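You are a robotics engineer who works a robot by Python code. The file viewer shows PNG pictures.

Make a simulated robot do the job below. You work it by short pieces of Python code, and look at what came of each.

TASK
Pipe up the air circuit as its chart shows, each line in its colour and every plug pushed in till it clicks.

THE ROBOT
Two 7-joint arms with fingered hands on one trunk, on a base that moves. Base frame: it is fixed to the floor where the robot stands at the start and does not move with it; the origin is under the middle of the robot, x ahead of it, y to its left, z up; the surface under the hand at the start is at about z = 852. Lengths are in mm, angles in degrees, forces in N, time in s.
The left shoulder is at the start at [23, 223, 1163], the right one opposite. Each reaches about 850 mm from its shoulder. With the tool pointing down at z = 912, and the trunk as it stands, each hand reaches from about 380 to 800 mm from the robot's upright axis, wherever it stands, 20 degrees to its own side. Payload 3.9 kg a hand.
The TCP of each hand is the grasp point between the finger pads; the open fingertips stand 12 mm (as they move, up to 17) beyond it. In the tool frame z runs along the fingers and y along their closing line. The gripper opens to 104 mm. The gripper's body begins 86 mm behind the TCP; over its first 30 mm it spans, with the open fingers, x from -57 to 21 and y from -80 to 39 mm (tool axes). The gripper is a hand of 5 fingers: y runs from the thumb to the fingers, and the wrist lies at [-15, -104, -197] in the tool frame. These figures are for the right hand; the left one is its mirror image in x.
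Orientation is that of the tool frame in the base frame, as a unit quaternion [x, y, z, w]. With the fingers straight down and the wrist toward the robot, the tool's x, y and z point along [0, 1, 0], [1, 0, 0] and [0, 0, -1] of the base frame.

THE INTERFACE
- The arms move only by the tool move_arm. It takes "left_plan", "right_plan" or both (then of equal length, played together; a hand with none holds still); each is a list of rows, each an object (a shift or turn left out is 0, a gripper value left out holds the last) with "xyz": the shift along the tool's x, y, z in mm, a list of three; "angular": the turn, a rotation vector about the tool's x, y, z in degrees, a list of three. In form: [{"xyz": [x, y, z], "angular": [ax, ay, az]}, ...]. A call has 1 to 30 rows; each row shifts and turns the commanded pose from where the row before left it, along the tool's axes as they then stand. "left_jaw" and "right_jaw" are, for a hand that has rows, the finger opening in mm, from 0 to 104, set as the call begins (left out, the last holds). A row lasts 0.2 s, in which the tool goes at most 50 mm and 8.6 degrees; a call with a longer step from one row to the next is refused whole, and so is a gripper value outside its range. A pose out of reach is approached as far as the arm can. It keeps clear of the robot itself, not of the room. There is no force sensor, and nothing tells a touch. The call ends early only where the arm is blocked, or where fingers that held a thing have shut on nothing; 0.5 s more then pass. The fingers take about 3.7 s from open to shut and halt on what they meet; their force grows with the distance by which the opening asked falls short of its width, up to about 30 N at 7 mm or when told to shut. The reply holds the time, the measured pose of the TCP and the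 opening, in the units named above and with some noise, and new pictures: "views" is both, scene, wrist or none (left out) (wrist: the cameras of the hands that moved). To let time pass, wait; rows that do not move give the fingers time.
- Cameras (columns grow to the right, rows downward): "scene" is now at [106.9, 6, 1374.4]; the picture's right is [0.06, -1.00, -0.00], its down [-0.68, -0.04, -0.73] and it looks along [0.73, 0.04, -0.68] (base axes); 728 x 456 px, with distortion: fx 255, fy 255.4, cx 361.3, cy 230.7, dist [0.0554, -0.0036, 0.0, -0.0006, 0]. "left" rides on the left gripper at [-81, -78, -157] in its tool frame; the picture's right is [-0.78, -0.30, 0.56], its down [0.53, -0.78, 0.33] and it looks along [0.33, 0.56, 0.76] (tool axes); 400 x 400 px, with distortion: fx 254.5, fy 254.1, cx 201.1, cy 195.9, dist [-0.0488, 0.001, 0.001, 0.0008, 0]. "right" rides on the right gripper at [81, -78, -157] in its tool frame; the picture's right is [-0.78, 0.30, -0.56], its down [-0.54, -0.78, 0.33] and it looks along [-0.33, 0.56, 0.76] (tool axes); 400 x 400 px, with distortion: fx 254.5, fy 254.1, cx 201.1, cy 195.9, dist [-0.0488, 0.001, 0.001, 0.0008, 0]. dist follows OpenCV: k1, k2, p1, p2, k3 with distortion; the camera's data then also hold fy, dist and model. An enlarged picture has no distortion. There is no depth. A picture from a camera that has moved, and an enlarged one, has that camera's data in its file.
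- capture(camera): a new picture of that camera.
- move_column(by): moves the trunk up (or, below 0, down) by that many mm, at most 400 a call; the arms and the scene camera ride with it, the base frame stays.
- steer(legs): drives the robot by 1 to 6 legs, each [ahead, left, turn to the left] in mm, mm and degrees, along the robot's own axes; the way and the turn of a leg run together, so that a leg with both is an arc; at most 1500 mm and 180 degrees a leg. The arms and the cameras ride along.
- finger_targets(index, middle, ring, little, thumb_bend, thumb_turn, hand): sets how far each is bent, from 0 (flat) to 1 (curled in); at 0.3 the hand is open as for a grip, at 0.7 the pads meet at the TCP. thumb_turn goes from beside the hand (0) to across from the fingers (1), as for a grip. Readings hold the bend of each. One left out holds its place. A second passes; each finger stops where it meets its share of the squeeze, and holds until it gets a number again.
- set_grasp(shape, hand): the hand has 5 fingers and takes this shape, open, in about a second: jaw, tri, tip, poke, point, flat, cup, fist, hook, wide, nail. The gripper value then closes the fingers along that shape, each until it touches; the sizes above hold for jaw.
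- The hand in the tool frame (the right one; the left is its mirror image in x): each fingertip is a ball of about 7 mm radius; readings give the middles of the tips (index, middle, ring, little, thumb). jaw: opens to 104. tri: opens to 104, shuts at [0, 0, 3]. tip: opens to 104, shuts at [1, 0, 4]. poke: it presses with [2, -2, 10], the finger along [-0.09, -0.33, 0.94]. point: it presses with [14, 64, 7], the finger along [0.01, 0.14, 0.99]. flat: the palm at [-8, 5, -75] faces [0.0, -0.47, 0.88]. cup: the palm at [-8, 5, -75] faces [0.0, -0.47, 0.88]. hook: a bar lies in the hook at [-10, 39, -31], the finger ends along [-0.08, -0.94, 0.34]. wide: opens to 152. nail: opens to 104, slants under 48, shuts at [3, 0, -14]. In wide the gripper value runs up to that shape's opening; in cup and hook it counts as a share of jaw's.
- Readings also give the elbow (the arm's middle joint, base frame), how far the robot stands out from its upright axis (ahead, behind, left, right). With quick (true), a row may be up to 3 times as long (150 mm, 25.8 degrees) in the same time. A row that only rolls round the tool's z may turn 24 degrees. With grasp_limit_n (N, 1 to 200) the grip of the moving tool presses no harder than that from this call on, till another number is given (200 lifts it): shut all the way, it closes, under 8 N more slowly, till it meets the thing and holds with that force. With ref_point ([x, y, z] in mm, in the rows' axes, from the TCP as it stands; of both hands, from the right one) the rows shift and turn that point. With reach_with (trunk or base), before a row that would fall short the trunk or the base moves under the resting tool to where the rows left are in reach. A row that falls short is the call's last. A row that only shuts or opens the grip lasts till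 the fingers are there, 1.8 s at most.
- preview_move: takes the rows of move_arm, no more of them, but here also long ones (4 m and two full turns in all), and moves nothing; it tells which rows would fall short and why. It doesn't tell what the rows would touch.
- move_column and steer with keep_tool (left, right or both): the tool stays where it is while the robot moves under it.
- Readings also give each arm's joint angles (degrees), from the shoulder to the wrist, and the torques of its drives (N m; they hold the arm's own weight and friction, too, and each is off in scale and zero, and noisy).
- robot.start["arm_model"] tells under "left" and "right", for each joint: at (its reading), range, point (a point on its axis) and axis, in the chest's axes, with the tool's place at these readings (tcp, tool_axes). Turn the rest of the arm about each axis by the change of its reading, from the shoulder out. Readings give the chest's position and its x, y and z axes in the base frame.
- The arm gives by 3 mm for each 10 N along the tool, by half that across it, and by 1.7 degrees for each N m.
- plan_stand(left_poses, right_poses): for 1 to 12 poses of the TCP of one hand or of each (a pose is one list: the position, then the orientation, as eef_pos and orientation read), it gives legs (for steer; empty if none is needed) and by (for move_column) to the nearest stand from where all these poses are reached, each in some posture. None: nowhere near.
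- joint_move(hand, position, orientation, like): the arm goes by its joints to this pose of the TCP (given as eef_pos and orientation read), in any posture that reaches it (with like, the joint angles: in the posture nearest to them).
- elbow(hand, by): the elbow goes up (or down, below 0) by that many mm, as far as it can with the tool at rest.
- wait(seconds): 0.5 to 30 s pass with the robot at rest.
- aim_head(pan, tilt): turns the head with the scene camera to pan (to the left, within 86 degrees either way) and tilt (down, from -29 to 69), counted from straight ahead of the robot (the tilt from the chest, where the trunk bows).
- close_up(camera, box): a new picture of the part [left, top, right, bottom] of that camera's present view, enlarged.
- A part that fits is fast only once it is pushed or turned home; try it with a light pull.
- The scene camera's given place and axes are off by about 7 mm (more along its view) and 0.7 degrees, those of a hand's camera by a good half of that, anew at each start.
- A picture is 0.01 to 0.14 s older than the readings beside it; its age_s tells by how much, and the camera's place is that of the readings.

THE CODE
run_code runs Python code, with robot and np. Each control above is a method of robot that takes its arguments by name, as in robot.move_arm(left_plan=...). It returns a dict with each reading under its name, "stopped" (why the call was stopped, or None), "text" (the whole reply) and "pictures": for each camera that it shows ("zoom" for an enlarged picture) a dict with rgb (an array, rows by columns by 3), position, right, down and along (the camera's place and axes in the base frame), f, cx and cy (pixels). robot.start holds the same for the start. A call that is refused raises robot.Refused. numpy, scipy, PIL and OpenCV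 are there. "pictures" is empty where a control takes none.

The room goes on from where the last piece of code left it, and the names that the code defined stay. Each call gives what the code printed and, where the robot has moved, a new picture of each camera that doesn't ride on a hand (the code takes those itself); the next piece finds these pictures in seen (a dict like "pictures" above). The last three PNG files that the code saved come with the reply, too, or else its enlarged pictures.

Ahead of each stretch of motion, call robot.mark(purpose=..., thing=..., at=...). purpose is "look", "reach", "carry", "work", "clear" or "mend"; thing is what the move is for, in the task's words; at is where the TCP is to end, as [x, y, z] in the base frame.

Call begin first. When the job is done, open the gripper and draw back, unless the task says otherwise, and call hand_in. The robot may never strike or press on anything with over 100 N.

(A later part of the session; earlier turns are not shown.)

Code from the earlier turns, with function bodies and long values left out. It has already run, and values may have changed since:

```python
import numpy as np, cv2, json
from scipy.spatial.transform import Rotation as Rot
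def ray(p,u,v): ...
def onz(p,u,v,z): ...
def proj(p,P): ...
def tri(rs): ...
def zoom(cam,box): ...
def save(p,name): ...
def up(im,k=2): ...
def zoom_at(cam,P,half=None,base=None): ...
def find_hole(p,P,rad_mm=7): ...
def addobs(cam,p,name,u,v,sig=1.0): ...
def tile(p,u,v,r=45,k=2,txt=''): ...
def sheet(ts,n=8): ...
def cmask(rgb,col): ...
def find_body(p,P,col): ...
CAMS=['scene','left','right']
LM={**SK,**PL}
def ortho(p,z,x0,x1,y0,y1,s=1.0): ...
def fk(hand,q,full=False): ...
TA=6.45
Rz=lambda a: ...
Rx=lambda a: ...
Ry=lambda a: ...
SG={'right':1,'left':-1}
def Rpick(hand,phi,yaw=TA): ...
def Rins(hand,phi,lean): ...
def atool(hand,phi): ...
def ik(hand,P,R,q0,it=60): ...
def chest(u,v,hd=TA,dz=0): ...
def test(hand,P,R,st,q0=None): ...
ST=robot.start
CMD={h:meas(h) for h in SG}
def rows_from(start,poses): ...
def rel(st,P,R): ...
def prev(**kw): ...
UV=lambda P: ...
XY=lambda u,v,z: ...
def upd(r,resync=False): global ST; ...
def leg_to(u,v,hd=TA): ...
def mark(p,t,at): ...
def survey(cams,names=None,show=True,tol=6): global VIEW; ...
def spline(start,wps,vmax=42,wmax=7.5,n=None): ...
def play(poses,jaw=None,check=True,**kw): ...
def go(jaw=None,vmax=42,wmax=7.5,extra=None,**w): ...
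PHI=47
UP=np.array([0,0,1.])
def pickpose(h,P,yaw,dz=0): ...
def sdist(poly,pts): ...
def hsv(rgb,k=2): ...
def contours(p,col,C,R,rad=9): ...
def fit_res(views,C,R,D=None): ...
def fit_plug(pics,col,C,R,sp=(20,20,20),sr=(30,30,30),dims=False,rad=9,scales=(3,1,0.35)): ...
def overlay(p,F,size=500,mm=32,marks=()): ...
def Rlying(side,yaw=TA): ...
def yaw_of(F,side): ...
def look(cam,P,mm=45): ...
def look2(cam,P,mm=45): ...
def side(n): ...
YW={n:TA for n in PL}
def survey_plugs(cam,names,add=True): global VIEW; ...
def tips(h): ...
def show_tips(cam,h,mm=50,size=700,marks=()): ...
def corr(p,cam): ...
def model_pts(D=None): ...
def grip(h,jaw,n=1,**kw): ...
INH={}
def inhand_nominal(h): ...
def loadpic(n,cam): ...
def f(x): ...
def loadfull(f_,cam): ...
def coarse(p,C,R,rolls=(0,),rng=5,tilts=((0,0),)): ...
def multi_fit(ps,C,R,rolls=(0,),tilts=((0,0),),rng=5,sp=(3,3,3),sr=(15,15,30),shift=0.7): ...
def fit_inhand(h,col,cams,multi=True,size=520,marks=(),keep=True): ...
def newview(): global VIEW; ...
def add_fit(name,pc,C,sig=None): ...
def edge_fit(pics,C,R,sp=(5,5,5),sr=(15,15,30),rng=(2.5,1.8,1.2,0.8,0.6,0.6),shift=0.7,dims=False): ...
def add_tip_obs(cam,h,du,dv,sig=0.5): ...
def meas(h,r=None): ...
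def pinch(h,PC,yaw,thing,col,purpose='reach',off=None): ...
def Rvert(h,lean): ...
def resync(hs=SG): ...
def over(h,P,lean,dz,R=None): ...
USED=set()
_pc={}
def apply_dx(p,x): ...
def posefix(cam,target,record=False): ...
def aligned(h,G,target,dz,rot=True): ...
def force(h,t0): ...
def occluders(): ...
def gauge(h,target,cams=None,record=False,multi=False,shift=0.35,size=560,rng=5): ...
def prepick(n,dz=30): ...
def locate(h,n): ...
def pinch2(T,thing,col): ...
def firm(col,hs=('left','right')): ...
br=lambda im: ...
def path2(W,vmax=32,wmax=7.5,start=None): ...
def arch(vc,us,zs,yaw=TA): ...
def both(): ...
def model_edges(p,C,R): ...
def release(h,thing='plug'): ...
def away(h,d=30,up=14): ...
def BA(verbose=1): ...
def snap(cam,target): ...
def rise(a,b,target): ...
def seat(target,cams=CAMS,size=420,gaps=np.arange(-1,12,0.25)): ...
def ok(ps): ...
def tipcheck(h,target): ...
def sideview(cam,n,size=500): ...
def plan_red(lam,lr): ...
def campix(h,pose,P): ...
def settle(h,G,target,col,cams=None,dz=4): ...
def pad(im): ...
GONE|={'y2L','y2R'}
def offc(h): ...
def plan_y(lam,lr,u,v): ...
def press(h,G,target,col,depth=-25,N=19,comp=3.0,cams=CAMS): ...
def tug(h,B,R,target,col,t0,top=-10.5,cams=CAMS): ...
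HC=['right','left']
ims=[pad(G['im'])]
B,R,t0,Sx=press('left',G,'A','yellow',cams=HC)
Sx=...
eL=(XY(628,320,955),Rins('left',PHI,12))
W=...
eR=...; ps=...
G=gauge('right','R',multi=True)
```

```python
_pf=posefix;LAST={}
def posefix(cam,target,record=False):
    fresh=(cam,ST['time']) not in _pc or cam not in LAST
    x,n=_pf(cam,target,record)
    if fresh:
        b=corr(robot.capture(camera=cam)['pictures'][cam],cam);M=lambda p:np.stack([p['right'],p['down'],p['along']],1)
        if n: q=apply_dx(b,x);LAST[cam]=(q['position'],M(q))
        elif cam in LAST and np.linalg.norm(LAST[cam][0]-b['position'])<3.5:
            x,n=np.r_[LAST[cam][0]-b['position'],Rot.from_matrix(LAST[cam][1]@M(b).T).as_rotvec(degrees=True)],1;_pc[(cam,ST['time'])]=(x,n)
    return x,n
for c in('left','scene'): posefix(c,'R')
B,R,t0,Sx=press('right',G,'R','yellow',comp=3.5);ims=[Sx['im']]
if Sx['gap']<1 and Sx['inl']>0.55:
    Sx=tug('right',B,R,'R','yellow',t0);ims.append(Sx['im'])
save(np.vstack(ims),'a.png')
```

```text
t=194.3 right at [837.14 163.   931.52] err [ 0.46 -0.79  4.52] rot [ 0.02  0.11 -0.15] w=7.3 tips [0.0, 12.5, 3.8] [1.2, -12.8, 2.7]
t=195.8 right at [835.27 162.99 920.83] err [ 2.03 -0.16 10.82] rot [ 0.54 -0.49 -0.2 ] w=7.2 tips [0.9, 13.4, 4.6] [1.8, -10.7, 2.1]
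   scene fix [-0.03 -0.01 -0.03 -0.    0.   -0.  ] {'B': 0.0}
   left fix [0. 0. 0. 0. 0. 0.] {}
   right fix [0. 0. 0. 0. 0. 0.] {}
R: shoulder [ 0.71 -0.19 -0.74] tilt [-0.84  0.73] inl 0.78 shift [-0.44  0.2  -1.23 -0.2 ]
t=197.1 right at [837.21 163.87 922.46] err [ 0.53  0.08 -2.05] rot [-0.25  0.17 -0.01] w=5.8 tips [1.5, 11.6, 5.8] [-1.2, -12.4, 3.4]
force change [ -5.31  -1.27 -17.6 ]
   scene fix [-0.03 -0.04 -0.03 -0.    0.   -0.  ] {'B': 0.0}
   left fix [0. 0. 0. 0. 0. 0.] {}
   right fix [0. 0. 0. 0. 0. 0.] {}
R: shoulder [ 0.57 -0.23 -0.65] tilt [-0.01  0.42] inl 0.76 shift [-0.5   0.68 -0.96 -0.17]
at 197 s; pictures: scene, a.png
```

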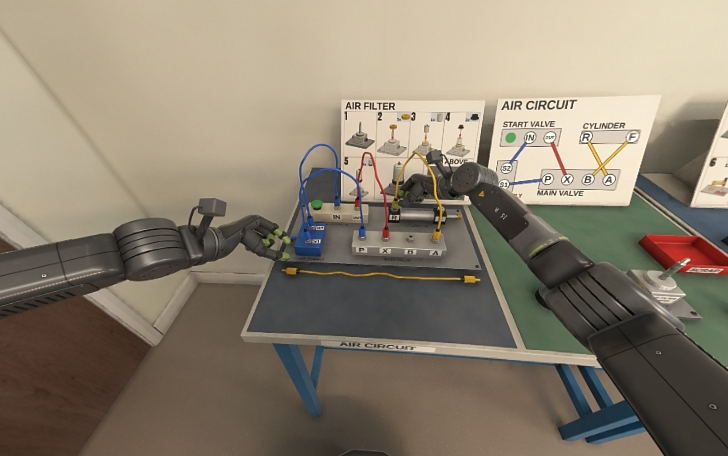

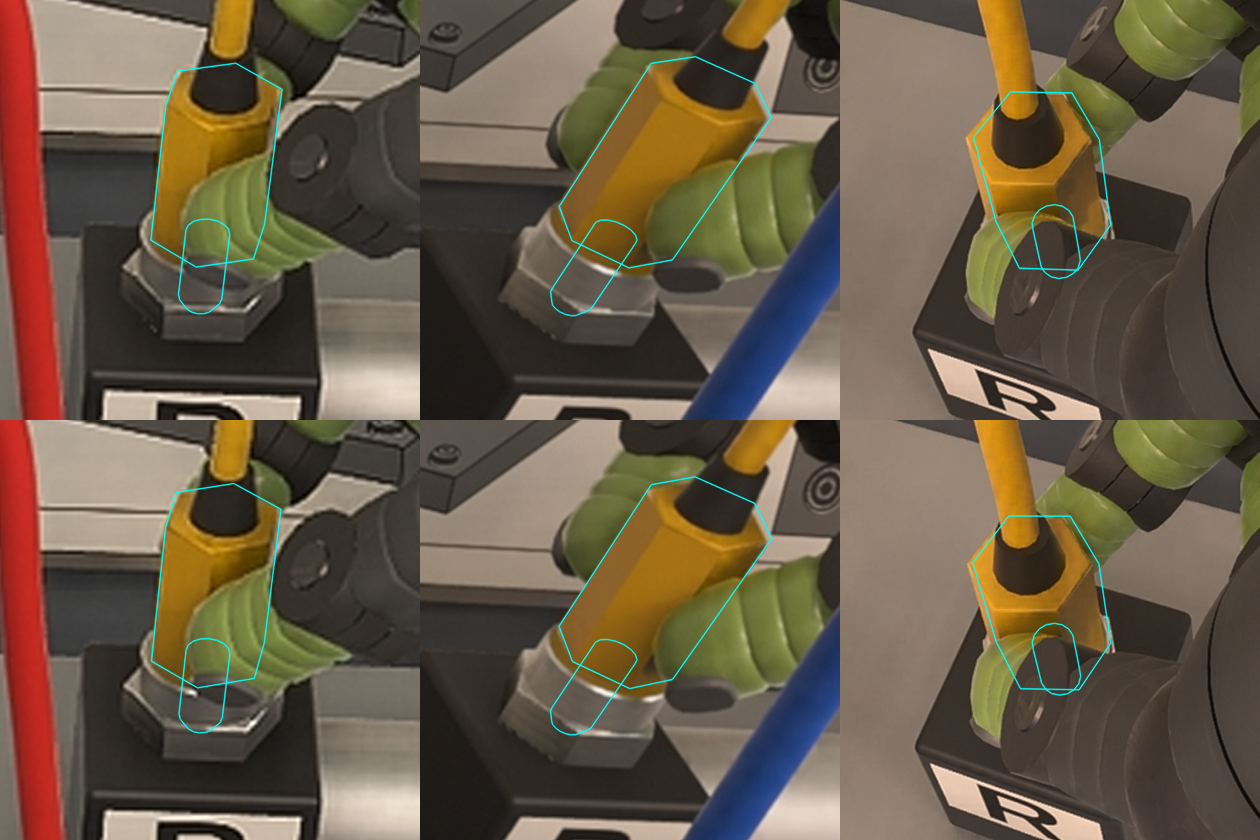

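```python
q=corr(robot.capture(camera='left')['pictures']['left'],'left')
print('S top front',UV(onz(q,358/2,441/2,894)),UV(onz(q,477/2,441/2,894)),'bottom',UV(onz(q,470/2,471/2,862)),'plate',UV(onz(q,400/2,505/2,853)),UV(onz(q,700/2,499/2,853)),'valve',UV(onz(q,595/2,453/2,862)))
for n in('y1L','y1R'):
    p=look('scene',LM[n]);F=multi_fit([p],LM[n],Rlying(n[-1],YW[n]),tilts=[(i,0) for i in(-4,-2,0,2,4)],rng=7,sr=(10,1,1));print(n,UV(onz(p,*proj(p,F['C'])[0],860)),yaw_of(F,n[-1]))
for st in[(146,117,TA,0),(146,60,TA,0),(146,20,TA,0),(120,20,TA,0)]:
    for lam in(66,72,78):
        m,qq,pts=test('left',LM['B']+UP*16,Rins('left',44,lam),st);print(st[:2],'B',lam,m,qq.round())
    for lam in(10,20):
        m,qq,pts=test('right',LM['F']+UP*16,Rins('right',45,lam),st);print(st[:2],'F',lam,m,qq.round())
```

```text
S top front [695.25 330.23 894.  ] [694.08 265.46 894.  ] bottom [693.4  262.17 862.  ] plate [677.32 304.71 853.  ] [673.16 111.12 853.  ] valve [703.83 177.97 862.  ]
y1L [642.63 327.2  860.  ] 6.345389107441203
y1R [642.73 -97.02 860.  ] 6.328306322573378
(146, 117) B 66 14 [  55.   -9.  -62.   76.  -15. -100.  135.]
(146, 117) B 72 10 [  55.  -13.  -61.   71.  -18. -103.  138.]
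(146, 117) B 78 6 [  56.  -17.  -60.   65.  -20. -105.  142.]
(146, 117) F 10 28 [  69.   34.  -64.   58.  -94.   36. -144.]
(146, 117) F 20 48 [  70.   36.  -69.   67. -116.   34. -113.]
(146, 60) B 66 16 [ 48.  -3. -54.  87. -20. -99. 127.]
(146, 60) B 72 13 [  47.   -8.  -52.   82.  -26. -102.  129.]
(146, 60) B 78 11 [  47.  -12.  -50.   78.  -31. -104.  131.]
(146, 60) F 10 40 [  71.   30.  -69.   60. -102.   34. -132.]
(146, 60) F 20 39 [  72.   31.  -73.   68. -125.   34. -101.]
(146, 20) B 66 17 [ 44.   1. -50.  93. -20. -98. 123.]
(146, 20) B 72 15 [  43.   -4.  -47.   89.  -28. -100.  123.]
(146, 20) B 78 13 [  42.   -9.  -44.   85.  -34. -102.  125.]
(146, 20) F 10 48 [  73.   26.  -72.   60. -107.   33. -124.]
(146, 20) F 20 35 [  74.   27.  -77.   67. -129.   35.  -93.]
(120, 20) B 66 20 [ 50.   3. -53.  87. -15. -95. 127.]
(120, 20) B 72 17 [ 49.  -2. -50.  83. -21. -98. 128.]
(120, 20) B 78 14 [  48.   -6.  -48.   78.  -27. -101.  130.]
(120, 20) F 10 37 [  74.   21.  -71.   49.  -99.   33. -135.]
(120, 20) F 20 42 [  76.   23.  -78.   57. -122.   32. -101.]
at 197 s; pictures: 1980_zoom.png, 1982_zoom.png
```

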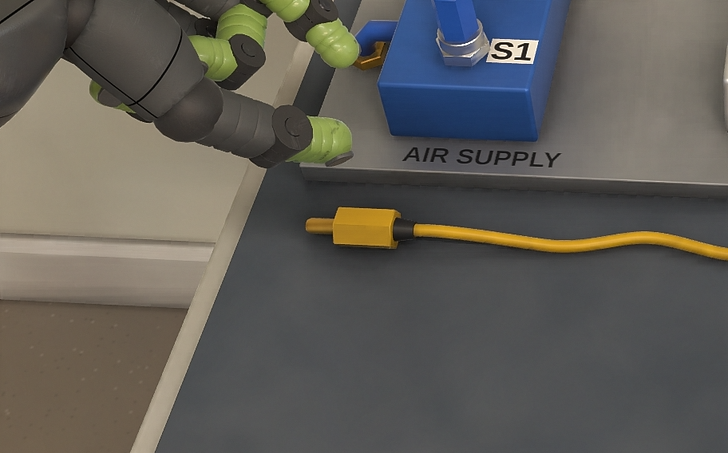

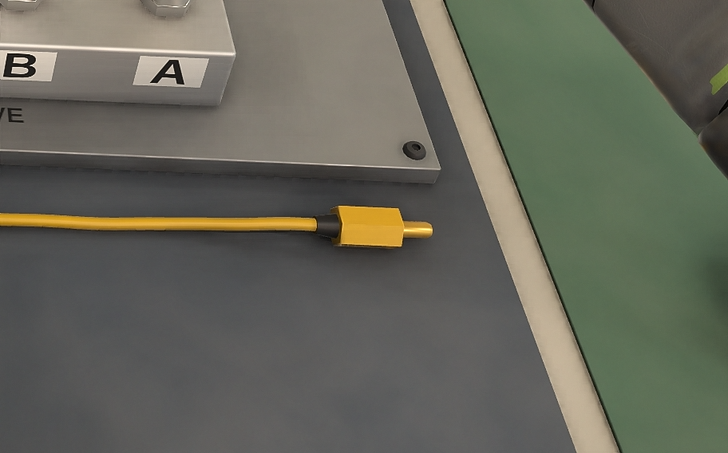

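```python
release('right','yellow plug in R')
eL,eR=prepick('y1L'),prepick('y1R')
mark('reach','plugs of the second yellow line',prepick('y1R',0)[0])
P,R=CMD['right'];PL_,RL_=CMD['left']
W=dict(right=[away('right',35,16),(XY(838,-65,965),Rins('right',50,12)),(XY(730,-140,968),Rpick('right',-18)),(XY(648,-112,930),Rpick('right',28)),eR],
       left=[(PL_+XY(-1,1,0),RL_),(XY(627,324,952),Rpick('left',-25)),(XY(630,327,942),Rpick('left',2)),(XY(637,329,920),Rpick('left',33)),eL])
play(path2(W,40),{'left':24,'right':24})
Lr={h:locate(h,n) for h,n in(('left','y1L'),('right','y1R'))};both()
save(np.hstack([v[2] for v in Lr.values()]),'a.png')
save(np.hstack([sideview('right',n) for n in('A','R')]),'c.png')
```

```text
t=198.2 right at [837.66 163.83 924.25] err [0.89 0.03 2.75] rot [-0.15  0.1  -0.05] w=29.6 tips [0.0, 22.3, 3.9] [0.2, -24.3, 3.3]
t=203.2 right at [650.68 -25.1  892.12] err [ 1.01 -2.04  0.33] rot [ 0.1  -0.08 -0.04] w=22.0 tips [0.7, 18.9, 4.3] [-1.0, -20.0, 2.8]
t=203.2 left at [604.22 396.95 894.02] err [ 2.27 -0.62  2.24] rot [ 0.11  0.07 -0.18] w=25.6 tips [-0.5, 19.2, 3.6] [-0.2, -20.3, 3.1]
y1L corr [ 0.98 -0.47 -3.66] yaw 6.9 inl 0.87
y1R corr [ 0.34  0.77 -2.69] yaw 6.0 inl 0.87
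at 203 s; pictures: scene, b.png, a.png, c.png
```

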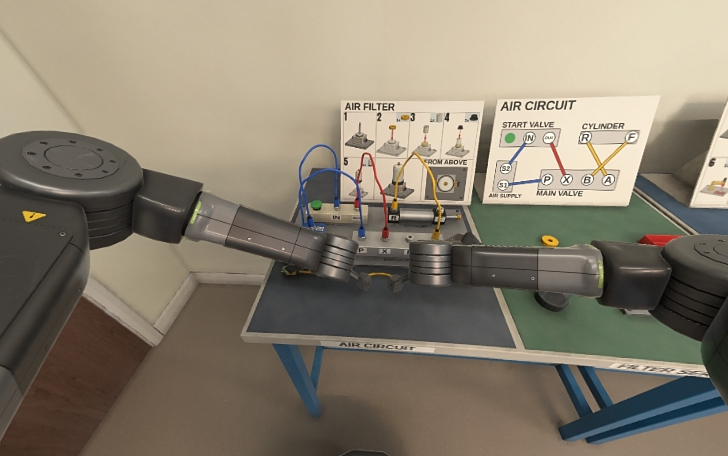

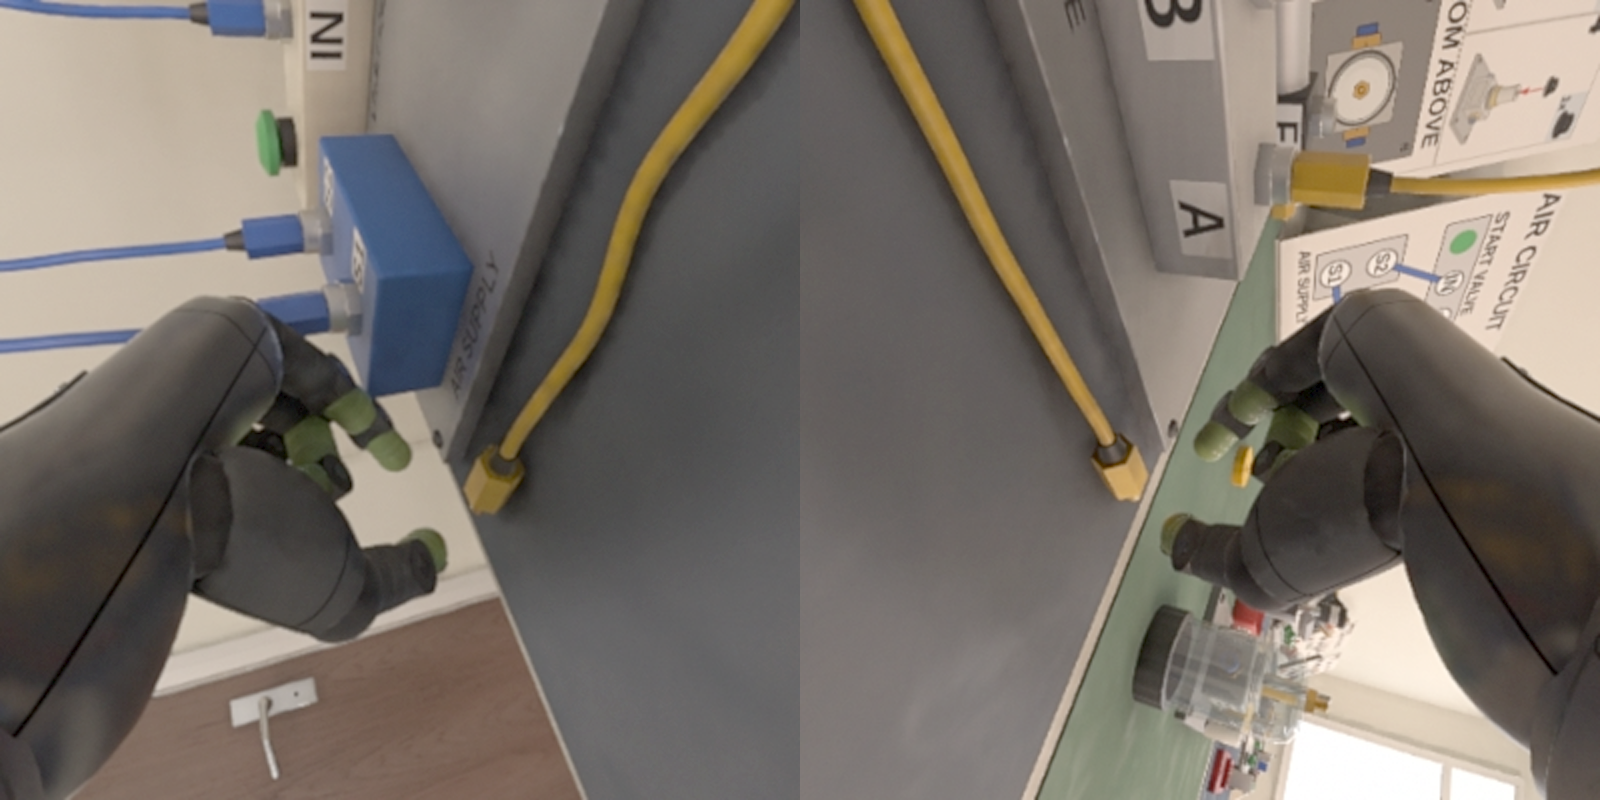

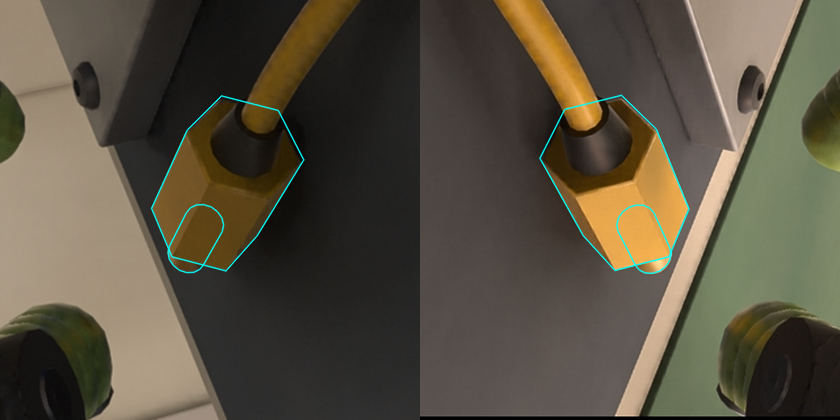

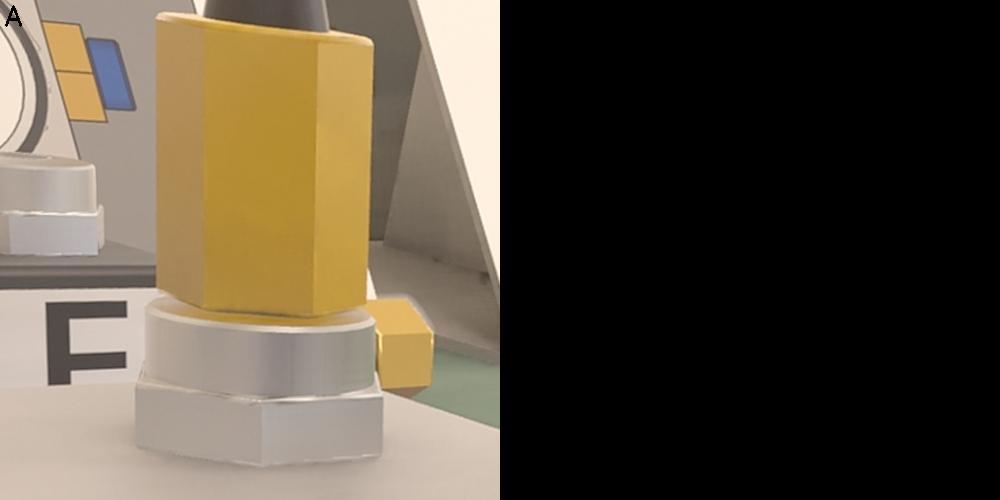

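```python
def pinch2(T,thing,col,z=858.1):
    tg={h:pickpose(h,np.r_[C[:2],z]+XY(0.4,0,0),y) for h,(C,y) in T.items()}
    mark('reach',thing,list(tg.values())[-1][0])
    go(**{h:[v] for h,v in tg.items()},vmax=14)
    play({h:[CMD[h]] for h in tg},{h:0 for h in tg},check=False,grasp_limit_n=5)
    mark('carry',thing,list(tg.values())[-1][0]+8*UP)
    go(**{h:[(v[0]+8*UP,v[1])] for h,v in tg.items()},vmax=8)
    ims=[]
    for h in tg:
        INH.pop(h,None);ims.append(fit_inhand(h,col,[h],size=420)['im'])
    return ims
ims=pinch2({h:(v[0]+XY(-1.5,0,0),v[1]) for h,v in Lr.items()},'plugs of the second yellow line','y',856.8);GONE|={'y1L','y1R'}
print([offc(h) for h in SG])
if all(abs(offc(h))<3.3 for h in SG): ims+=firm('y');print([offc(h) for h in SG])
save(br(np.hstack(ims)),'a.png')
```

```text
t=204.7 left at [601.34 398.56 861.96] err [-0.56  1.47  2.78] rot [ 0.14 -0.07 -0.09] w=25.3 tips [-0.5, 18.0, 2.7] [-0.2, -20.3, 3.1]
t=204.7 right at [650.47 -25.46 861.44] err [ 1.63 -3.08  2.25] rot [ 0.16 -0.48  0.26] w=23.6 tips [-0.1, 17.2, 4.3] [-1.6, -20.8, 2.9]
t=206.0 left at [604.29 396.71 862.27] err [ 2.39 -0.39  3.08] rot [ 0.29 -0.1  -0.07] w=12.1 tips [-0.4, 12.0, 3.9] [-0.5, -15.4, 2.1]
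t=206.0 right at [651.73 -24.19 862.94] err [ 2.89 -1.81  3.75] rot [ 0.02 -0.67  0.37] w=12.7 tips [-0.3, 14.7, 3.7] [-1.2, -13.9, 2.7]
t=207.3 left at [603.21 396.99 869.85] err [ 1.3  -0.1   2.67] rot [ 0.08  0.16 -0.11] w=10.2 tips [-0.7, 11.9, 4.6] [-0.5, -15.4, 2.1]
t=207.3 right at [649.26 -24.92 868.36] err [ 0.41 -2.54  1.17] rot [-0.01 -0.22  0.37] w=10.5 tips [1.4, 12.4, 5.9] [-0.2, -15.0, 3.2]
left ['left'] c [-2.26  0.23  3.06] phi 45.9 skew 0.1 inl 0.91 127 shift [] 
   tips in plug frame [-0.67 11.65  2.21] [  2.9  -15.48   0.51] stem tip [600.34 423.13 866.63] axis [-0.117, 0.993, 0.02]
right ['right'] c [2.18 0.7  4.14] phi 46.3 skew 0.2 inl 0.87 126 shift [] 
   tips in plug frame [ 0.85 11.68  1.84] [ -2.63 -15.66   0.92] stem tip [653.06 -51.8  864.3 ] axis [0.114, -0.993, 0.014]
[np.float64(-0.8890753205702154), np.float64(1.111582590686483)]
t=208.4 left at [603.49 396.79 877.75] err [ 1.59 -0.31  1.57] rot [ 0.16  0.21 -0.09] w=8.5 tips [-0.5, 11.5, 5.3] [-0.3, -15.0, 3.1]
t=208.4 right at [650.93 -25.26 876.37] err [ 2.08 -2.88  0.19] rot [ 0.08 -0.13  0.42] w=11.3 tips [1.1, 11.7, 4.5] [0.2, -13.9, 3.2]
left ['left'] c [-2.58  0.4   4.43] phi 44.8 skew -0.5 inl 0.88 125 shift [] 
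   tips in plug frame [-1.18 11.08  2.  ] [  5.28 -14.69   0.8 ] stem tip [600.45 423.69 873.93] axis [-0.127, 0.991, 0.042]
right ['right'] c [2.69 0.3  4.63] phi 45.4 skew 0.3 inl 0.86 114 shift [] 
   tips in plug frame [ 0.87 11.42  1.09] [ -5.32 -13.46   0.66] stem tip [654.42 -52.17 871.93] axis [0.118, -0.993, 0.027]
[np.float64(-2.2226546254059842), np.float64(2.0514831779111313)]
at 209 s; pictures: scene, a.png
```

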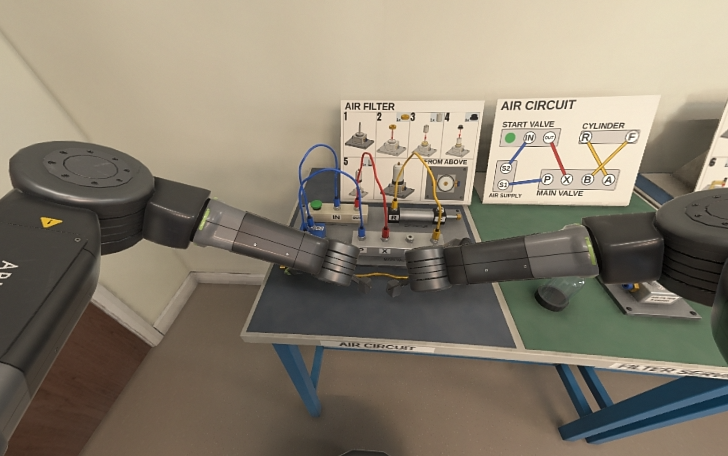

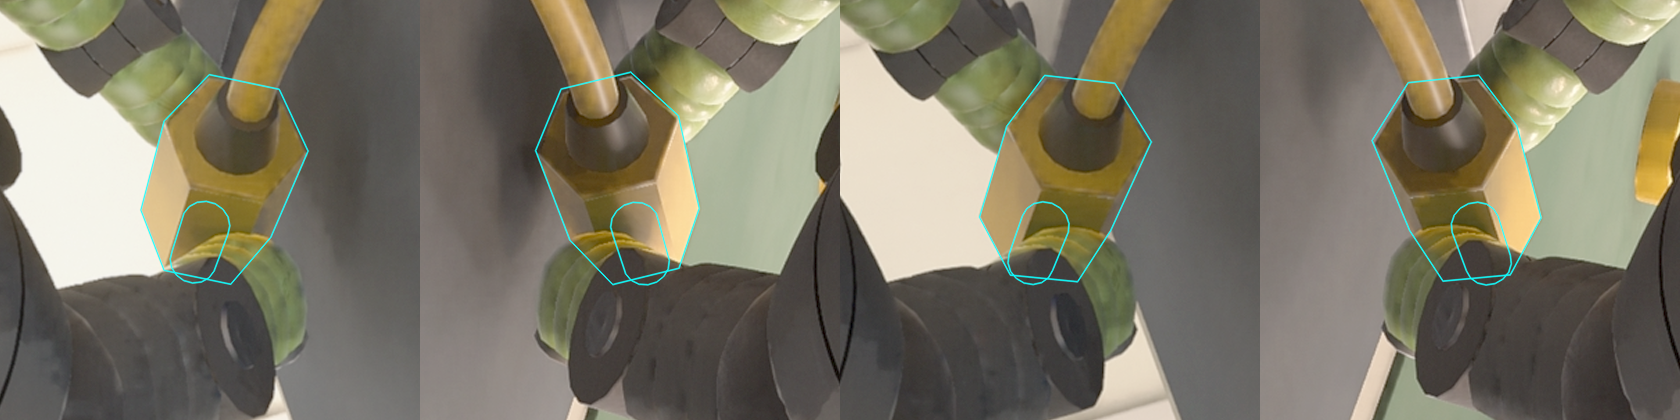

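```python
def plan_y1(lam,lr,u,v):
    W=arch((104,65,12),(632,622,622),(908,942,966),6.45)
    eL=over('left',LM['B']+XY(-1.5,0,0),lam,9);eR=over('right',XY(u,v,912),lr,0)
    W['left']+=[(eL[0]+XY(-40,6,14),eL[1]),eL];W['right']+=[(eR[0]+XY(-14,0,6),eR[1]),eR]
    return path2(W,36,8.0),eL,eR
for a in [(61,-3,700,-150),(61,2,692,-150),(58,4,690,-150)]:
    ps,eL,eR=plan_y1(*a);t=ok({'left':ps['left']+[(eL[0]-UP*34,eL[1])],'right':ps['right']+[eR]});print(a,campix('right',eR,LM['B']+UP*30),t[:150])
    if 'every' in t: break
assert 'every' in t
mark('carry','yellow plug to B',eL[0])
play(ps)
both()
G=gauge('left','B',cams=['right','left'],multi=True);save(G['im'],'a.png')
```

```text
(61, -3, 700, -150) (array([ 42., 173.]), 'az', 67, 'el', 32) every row is in reach
t=214.3 right at [713.59 -78.06 939.94] err [ 0.61 -2.51  1.39] rot [ 0.29 -0.25  0.23] w=11.1 tips [1.1, 11.7, 4.5] [-0.7, -13.6, 2.4]
t=214.3 left at [716.69 120.06 945.01] err [ 0.67 -0.2   2.61] rot [ 0.29 -0.   -0.35] w=9.3 tips [-1.4, 11.3, 3.6] [-0.3, -15.0, 3.1]
   right fix [ 0.93  0.05 -0.67 -0.01  0.   -0.04] {'B': 0.01, 'F': 0.15}
   left fix [ 0.4  -1.26  0.62 -0.04 -0.03 -0.03] {'F': 0.1}
left->B: tip off (u,v,z) [ 1.18 -1.3  10.61] tilt [0.67 1.08] inl [0.84, 0.84, 0.84, 0.84] shift [-0.69  0.23] c [-3.46 -0.04  6.72]
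at 214 s; pictures: scene, b.png, a.png
```

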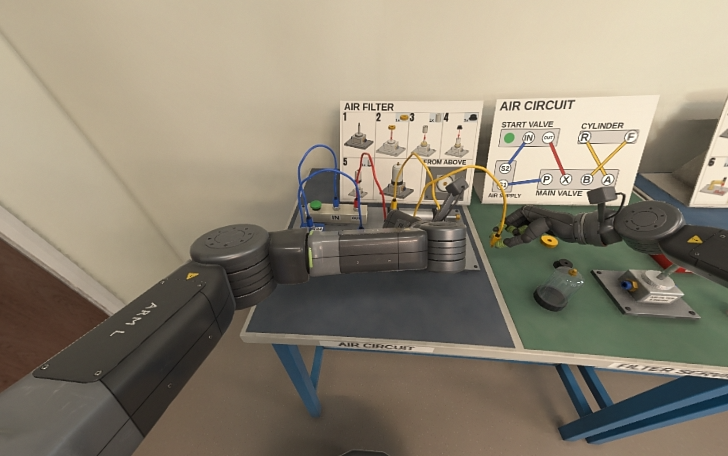

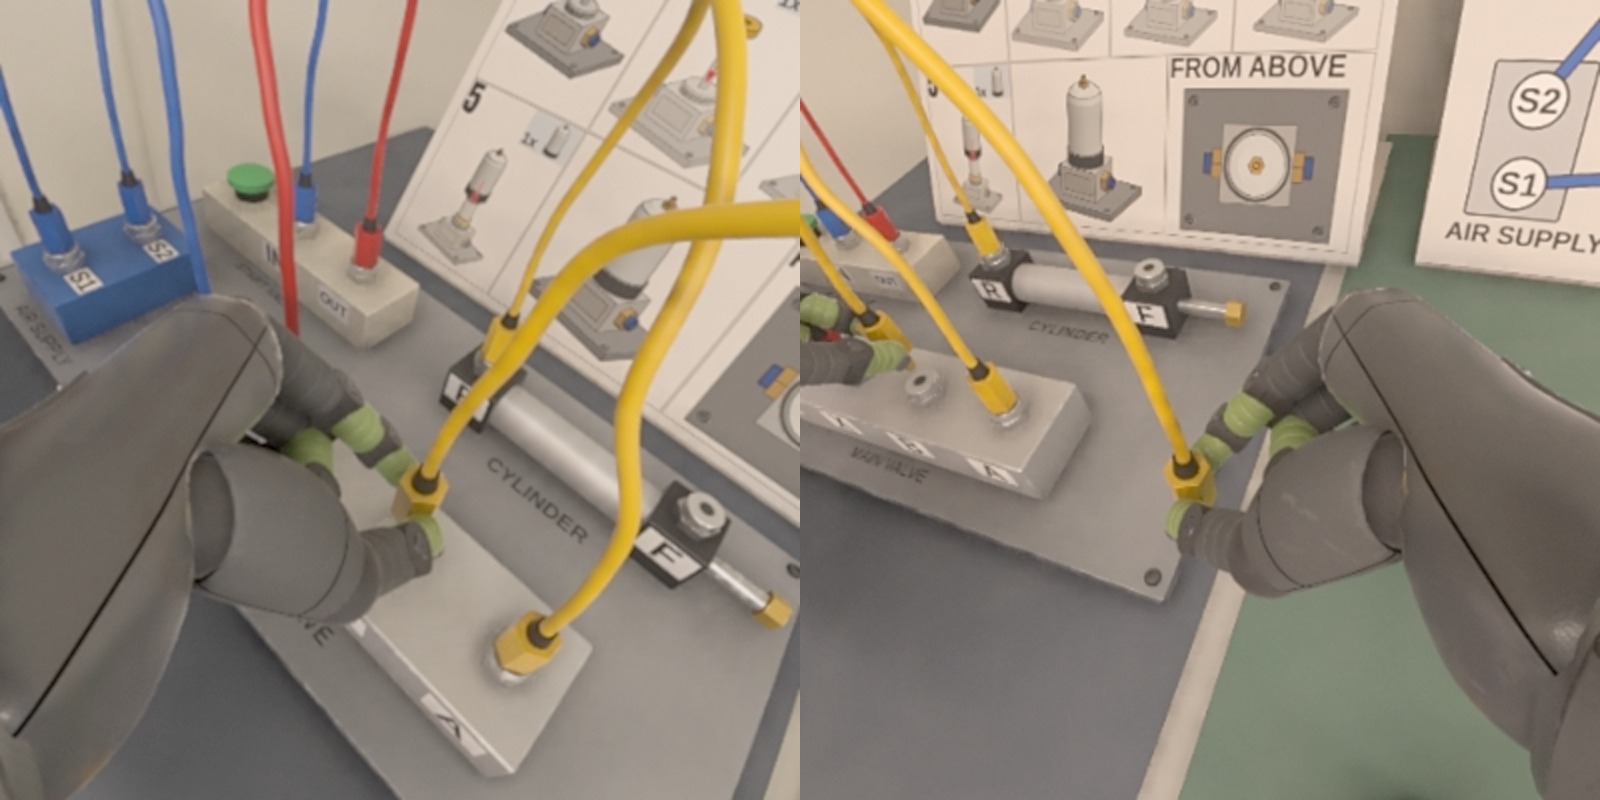

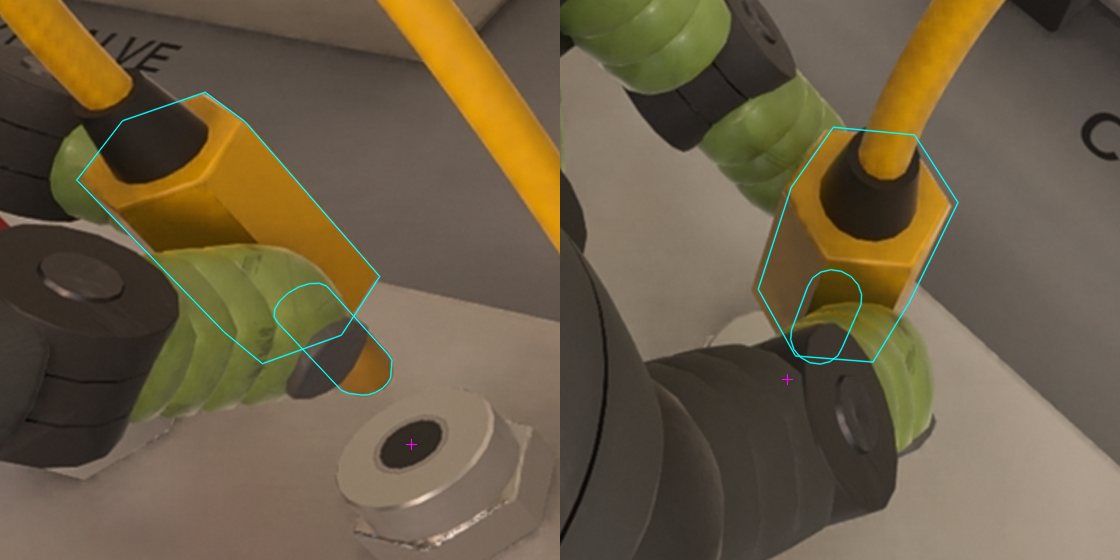

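```python
import inspect
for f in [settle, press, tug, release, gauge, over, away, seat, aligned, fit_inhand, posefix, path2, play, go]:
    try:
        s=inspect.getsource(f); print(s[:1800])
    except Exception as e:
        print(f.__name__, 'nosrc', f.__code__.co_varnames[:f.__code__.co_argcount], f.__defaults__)
print(list(G.keys()))
both()
save(G['im'],'g.png')
```

```text
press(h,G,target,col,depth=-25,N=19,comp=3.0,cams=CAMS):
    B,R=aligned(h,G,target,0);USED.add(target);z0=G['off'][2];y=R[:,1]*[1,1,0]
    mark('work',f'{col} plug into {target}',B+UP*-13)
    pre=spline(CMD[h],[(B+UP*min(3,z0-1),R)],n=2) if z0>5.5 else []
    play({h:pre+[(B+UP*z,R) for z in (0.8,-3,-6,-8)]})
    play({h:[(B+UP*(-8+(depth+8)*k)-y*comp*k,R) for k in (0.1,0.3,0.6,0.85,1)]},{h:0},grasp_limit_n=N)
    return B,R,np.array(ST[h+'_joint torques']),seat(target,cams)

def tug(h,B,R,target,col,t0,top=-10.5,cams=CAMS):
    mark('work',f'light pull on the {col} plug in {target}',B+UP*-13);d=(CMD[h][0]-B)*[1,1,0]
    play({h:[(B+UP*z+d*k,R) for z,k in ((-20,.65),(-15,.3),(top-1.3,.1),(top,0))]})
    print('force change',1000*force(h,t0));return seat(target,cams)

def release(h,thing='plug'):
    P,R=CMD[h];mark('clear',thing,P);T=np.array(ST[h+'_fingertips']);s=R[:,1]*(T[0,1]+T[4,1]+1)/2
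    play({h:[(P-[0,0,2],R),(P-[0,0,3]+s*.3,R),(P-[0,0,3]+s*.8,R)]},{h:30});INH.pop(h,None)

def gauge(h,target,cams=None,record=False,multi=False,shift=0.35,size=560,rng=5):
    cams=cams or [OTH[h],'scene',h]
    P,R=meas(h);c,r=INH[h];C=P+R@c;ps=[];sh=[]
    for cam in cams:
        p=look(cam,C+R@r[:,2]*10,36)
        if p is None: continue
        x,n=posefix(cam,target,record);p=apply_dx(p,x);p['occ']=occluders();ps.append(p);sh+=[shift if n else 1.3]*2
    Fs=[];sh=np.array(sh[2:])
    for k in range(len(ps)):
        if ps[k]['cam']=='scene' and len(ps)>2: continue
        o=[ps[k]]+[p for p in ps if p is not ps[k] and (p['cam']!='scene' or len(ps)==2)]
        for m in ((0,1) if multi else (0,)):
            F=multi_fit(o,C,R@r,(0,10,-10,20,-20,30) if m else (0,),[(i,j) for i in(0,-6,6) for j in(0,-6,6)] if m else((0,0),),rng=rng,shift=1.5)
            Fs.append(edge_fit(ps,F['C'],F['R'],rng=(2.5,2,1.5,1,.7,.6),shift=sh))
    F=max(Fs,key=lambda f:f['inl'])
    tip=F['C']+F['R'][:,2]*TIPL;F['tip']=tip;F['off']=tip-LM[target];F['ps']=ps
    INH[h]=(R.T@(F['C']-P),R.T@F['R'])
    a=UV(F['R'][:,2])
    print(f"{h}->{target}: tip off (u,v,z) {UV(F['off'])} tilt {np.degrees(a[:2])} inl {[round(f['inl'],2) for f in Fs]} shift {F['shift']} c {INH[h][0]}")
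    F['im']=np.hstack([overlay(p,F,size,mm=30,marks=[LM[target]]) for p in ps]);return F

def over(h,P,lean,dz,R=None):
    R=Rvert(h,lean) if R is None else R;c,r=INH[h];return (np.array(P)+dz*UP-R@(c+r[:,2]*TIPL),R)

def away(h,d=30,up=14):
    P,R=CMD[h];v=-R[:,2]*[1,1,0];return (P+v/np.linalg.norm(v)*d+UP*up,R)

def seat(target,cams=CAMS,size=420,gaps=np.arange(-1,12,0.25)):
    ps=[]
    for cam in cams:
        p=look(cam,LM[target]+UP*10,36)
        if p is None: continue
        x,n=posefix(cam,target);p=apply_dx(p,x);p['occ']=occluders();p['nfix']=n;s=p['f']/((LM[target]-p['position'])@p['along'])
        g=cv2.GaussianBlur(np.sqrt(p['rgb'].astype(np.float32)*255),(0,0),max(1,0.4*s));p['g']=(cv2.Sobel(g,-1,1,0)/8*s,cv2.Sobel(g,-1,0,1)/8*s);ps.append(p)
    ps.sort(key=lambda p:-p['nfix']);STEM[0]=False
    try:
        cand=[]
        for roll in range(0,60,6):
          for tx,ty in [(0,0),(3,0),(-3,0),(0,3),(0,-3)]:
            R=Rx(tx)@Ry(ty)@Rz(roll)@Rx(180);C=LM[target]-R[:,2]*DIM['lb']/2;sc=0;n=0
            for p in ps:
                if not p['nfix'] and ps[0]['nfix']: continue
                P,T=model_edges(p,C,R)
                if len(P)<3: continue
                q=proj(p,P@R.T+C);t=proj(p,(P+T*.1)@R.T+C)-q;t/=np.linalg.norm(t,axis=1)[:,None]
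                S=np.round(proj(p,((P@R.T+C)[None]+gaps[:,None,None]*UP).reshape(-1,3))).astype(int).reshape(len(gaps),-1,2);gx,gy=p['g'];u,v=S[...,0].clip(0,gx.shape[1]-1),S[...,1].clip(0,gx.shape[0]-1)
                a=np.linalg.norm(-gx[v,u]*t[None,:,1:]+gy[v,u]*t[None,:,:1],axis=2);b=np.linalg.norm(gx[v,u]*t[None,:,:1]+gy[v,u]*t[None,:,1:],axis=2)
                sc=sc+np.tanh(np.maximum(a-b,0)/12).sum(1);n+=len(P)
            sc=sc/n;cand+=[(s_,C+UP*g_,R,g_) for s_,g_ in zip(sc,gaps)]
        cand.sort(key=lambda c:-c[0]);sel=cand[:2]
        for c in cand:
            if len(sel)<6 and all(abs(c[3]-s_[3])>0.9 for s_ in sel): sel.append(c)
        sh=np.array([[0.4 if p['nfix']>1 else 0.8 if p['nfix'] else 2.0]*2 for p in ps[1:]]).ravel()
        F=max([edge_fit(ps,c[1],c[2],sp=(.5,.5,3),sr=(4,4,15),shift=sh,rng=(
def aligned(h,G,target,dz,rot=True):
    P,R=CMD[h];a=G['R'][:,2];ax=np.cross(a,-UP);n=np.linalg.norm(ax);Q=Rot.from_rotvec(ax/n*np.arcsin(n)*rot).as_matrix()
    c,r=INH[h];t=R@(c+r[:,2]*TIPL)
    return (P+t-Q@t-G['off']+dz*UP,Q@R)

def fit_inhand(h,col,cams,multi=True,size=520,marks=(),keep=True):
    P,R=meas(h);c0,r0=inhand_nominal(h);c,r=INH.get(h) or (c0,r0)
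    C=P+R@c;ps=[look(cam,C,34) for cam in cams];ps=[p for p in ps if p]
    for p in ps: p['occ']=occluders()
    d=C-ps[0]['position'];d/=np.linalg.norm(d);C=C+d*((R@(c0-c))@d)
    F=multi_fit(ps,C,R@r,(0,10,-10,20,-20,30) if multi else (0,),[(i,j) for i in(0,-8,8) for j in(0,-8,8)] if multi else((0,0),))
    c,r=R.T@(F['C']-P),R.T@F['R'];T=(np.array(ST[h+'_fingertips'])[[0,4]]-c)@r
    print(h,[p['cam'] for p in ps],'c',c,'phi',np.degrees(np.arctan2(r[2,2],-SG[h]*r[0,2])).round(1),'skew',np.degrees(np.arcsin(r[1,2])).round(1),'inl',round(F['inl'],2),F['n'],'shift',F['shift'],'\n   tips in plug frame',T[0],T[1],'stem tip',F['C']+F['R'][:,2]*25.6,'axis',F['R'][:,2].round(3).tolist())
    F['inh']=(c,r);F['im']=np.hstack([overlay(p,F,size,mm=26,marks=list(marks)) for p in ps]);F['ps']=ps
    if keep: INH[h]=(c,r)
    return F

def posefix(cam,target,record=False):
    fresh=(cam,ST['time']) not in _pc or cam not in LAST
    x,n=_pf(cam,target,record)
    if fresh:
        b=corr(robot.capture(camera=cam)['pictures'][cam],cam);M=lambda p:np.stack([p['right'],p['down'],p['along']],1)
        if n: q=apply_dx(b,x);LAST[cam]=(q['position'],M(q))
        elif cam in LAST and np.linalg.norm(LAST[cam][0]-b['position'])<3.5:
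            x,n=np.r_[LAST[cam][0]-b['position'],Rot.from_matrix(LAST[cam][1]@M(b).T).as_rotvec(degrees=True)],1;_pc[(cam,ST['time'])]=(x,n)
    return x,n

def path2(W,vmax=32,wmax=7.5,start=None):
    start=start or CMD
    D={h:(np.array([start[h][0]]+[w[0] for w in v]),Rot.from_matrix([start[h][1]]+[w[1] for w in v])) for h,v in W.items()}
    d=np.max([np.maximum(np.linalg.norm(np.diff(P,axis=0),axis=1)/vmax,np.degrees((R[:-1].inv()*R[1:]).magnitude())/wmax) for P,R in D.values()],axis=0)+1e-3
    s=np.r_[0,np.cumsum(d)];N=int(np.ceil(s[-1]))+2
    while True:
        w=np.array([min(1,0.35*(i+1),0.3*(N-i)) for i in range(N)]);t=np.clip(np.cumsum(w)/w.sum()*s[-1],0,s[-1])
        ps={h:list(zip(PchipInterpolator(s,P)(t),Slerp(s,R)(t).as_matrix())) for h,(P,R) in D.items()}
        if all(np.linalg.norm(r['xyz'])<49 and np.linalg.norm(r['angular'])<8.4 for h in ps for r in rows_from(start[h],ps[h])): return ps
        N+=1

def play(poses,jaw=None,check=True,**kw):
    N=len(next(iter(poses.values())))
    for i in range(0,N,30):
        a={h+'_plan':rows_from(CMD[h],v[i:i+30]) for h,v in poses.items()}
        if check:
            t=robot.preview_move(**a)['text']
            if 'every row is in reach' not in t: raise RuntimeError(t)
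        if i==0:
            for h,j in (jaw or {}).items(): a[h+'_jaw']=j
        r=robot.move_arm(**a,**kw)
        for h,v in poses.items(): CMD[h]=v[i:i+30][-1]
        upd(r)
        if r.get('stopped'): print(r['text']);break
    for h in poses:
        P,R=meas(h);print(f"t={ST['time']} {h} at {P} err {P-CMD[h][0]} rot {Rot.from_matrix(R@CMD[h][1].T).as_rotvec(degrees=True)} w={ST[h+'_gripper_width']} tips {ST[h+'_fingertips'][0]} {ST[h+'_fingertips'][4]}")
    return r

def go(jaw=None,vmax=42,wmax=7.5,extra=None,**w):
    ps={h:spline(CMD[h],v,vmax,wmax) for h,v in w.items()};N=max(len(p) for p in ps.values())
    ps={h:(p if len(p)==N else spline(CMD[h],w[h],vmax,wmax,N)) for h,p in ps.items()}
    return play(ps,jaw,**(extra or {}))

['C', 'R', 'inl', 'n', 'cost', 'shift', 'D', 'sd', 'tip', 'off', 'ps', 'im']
at 214 s; pictures: b.png, g.png
```

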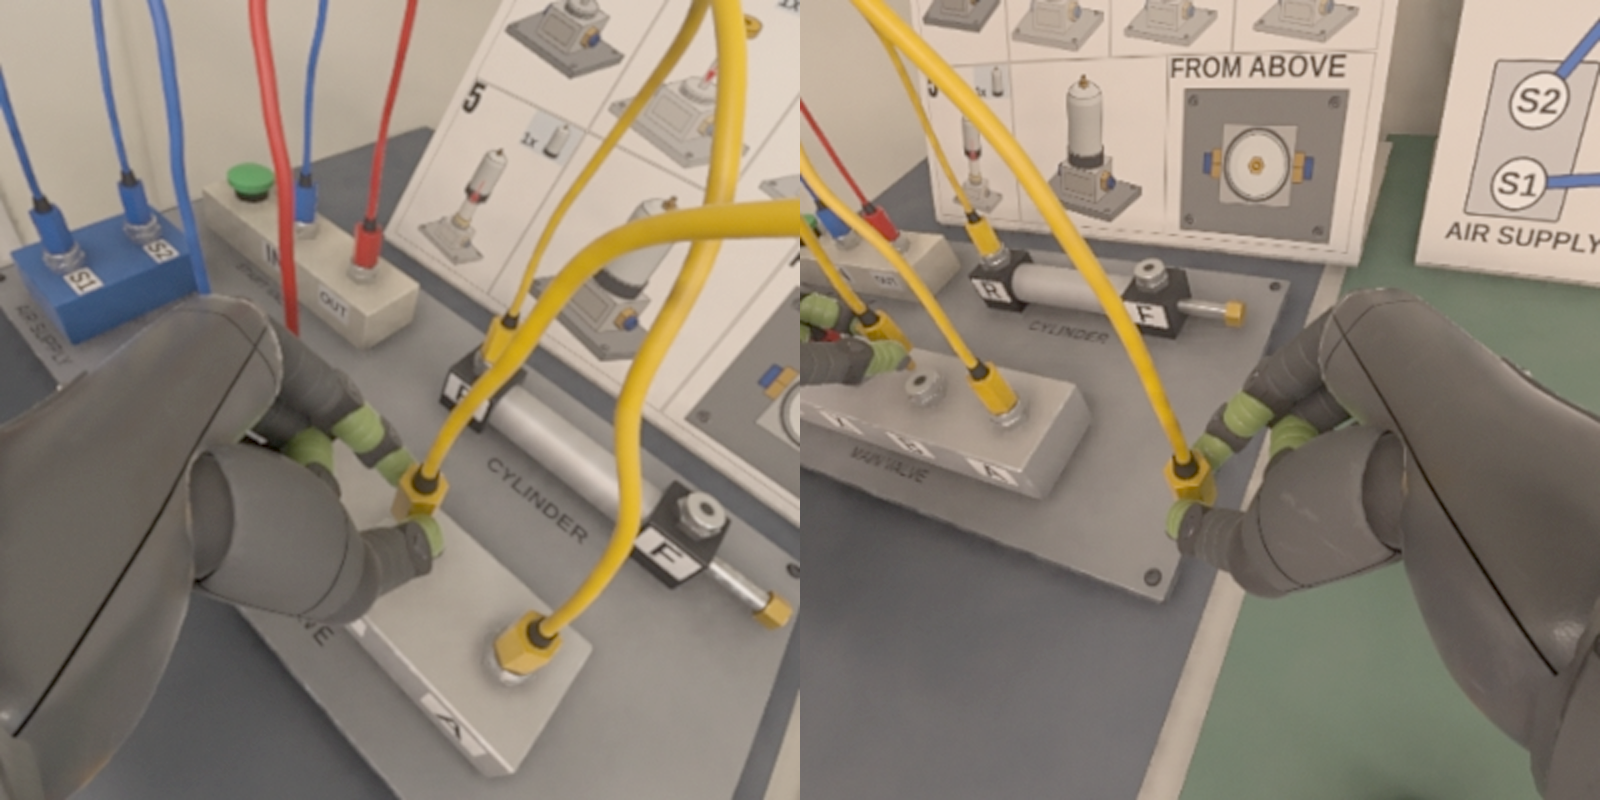

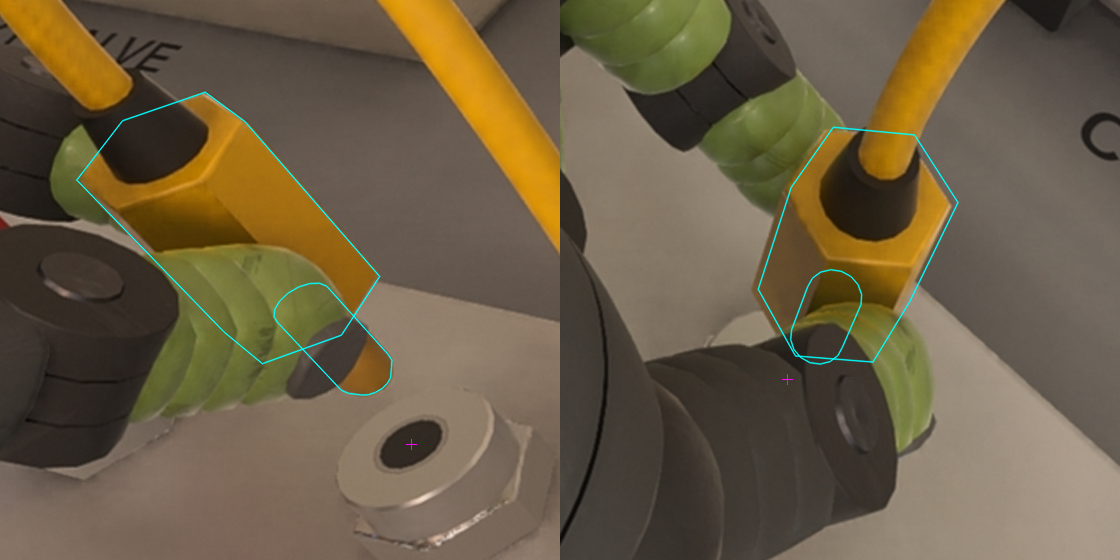

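```python
G=settle('left',G,'B','yellow',HC)
save(G['im'],'g.png')
```

```text
t=215.8 left at [715.73 120.86 938.45] err [ 0.77 -1.11  2.63] rot [ 0.4  -0.24  0.03] w=9.3 tips [-1.4, 11.3, 3.6] [-0.3, -15.0, 3.1]
   right fix [ 0.25 -0.45 -0.14 -0.02 -0.   -0.02] {'F': 0.05}
   left fix [-0.02  0.08 -0.04  0.    0.    0.  ] {'F': 0.01}
left->B: tip off (u,v,z) [-0.88  0.76  3.59] tilt [0.23 0.15] inl [0.81, 0.81] shift [-0.36 -0.05] c [-1.97  0.84  5.87]
at 216 s; pictures: scene, g.png
```

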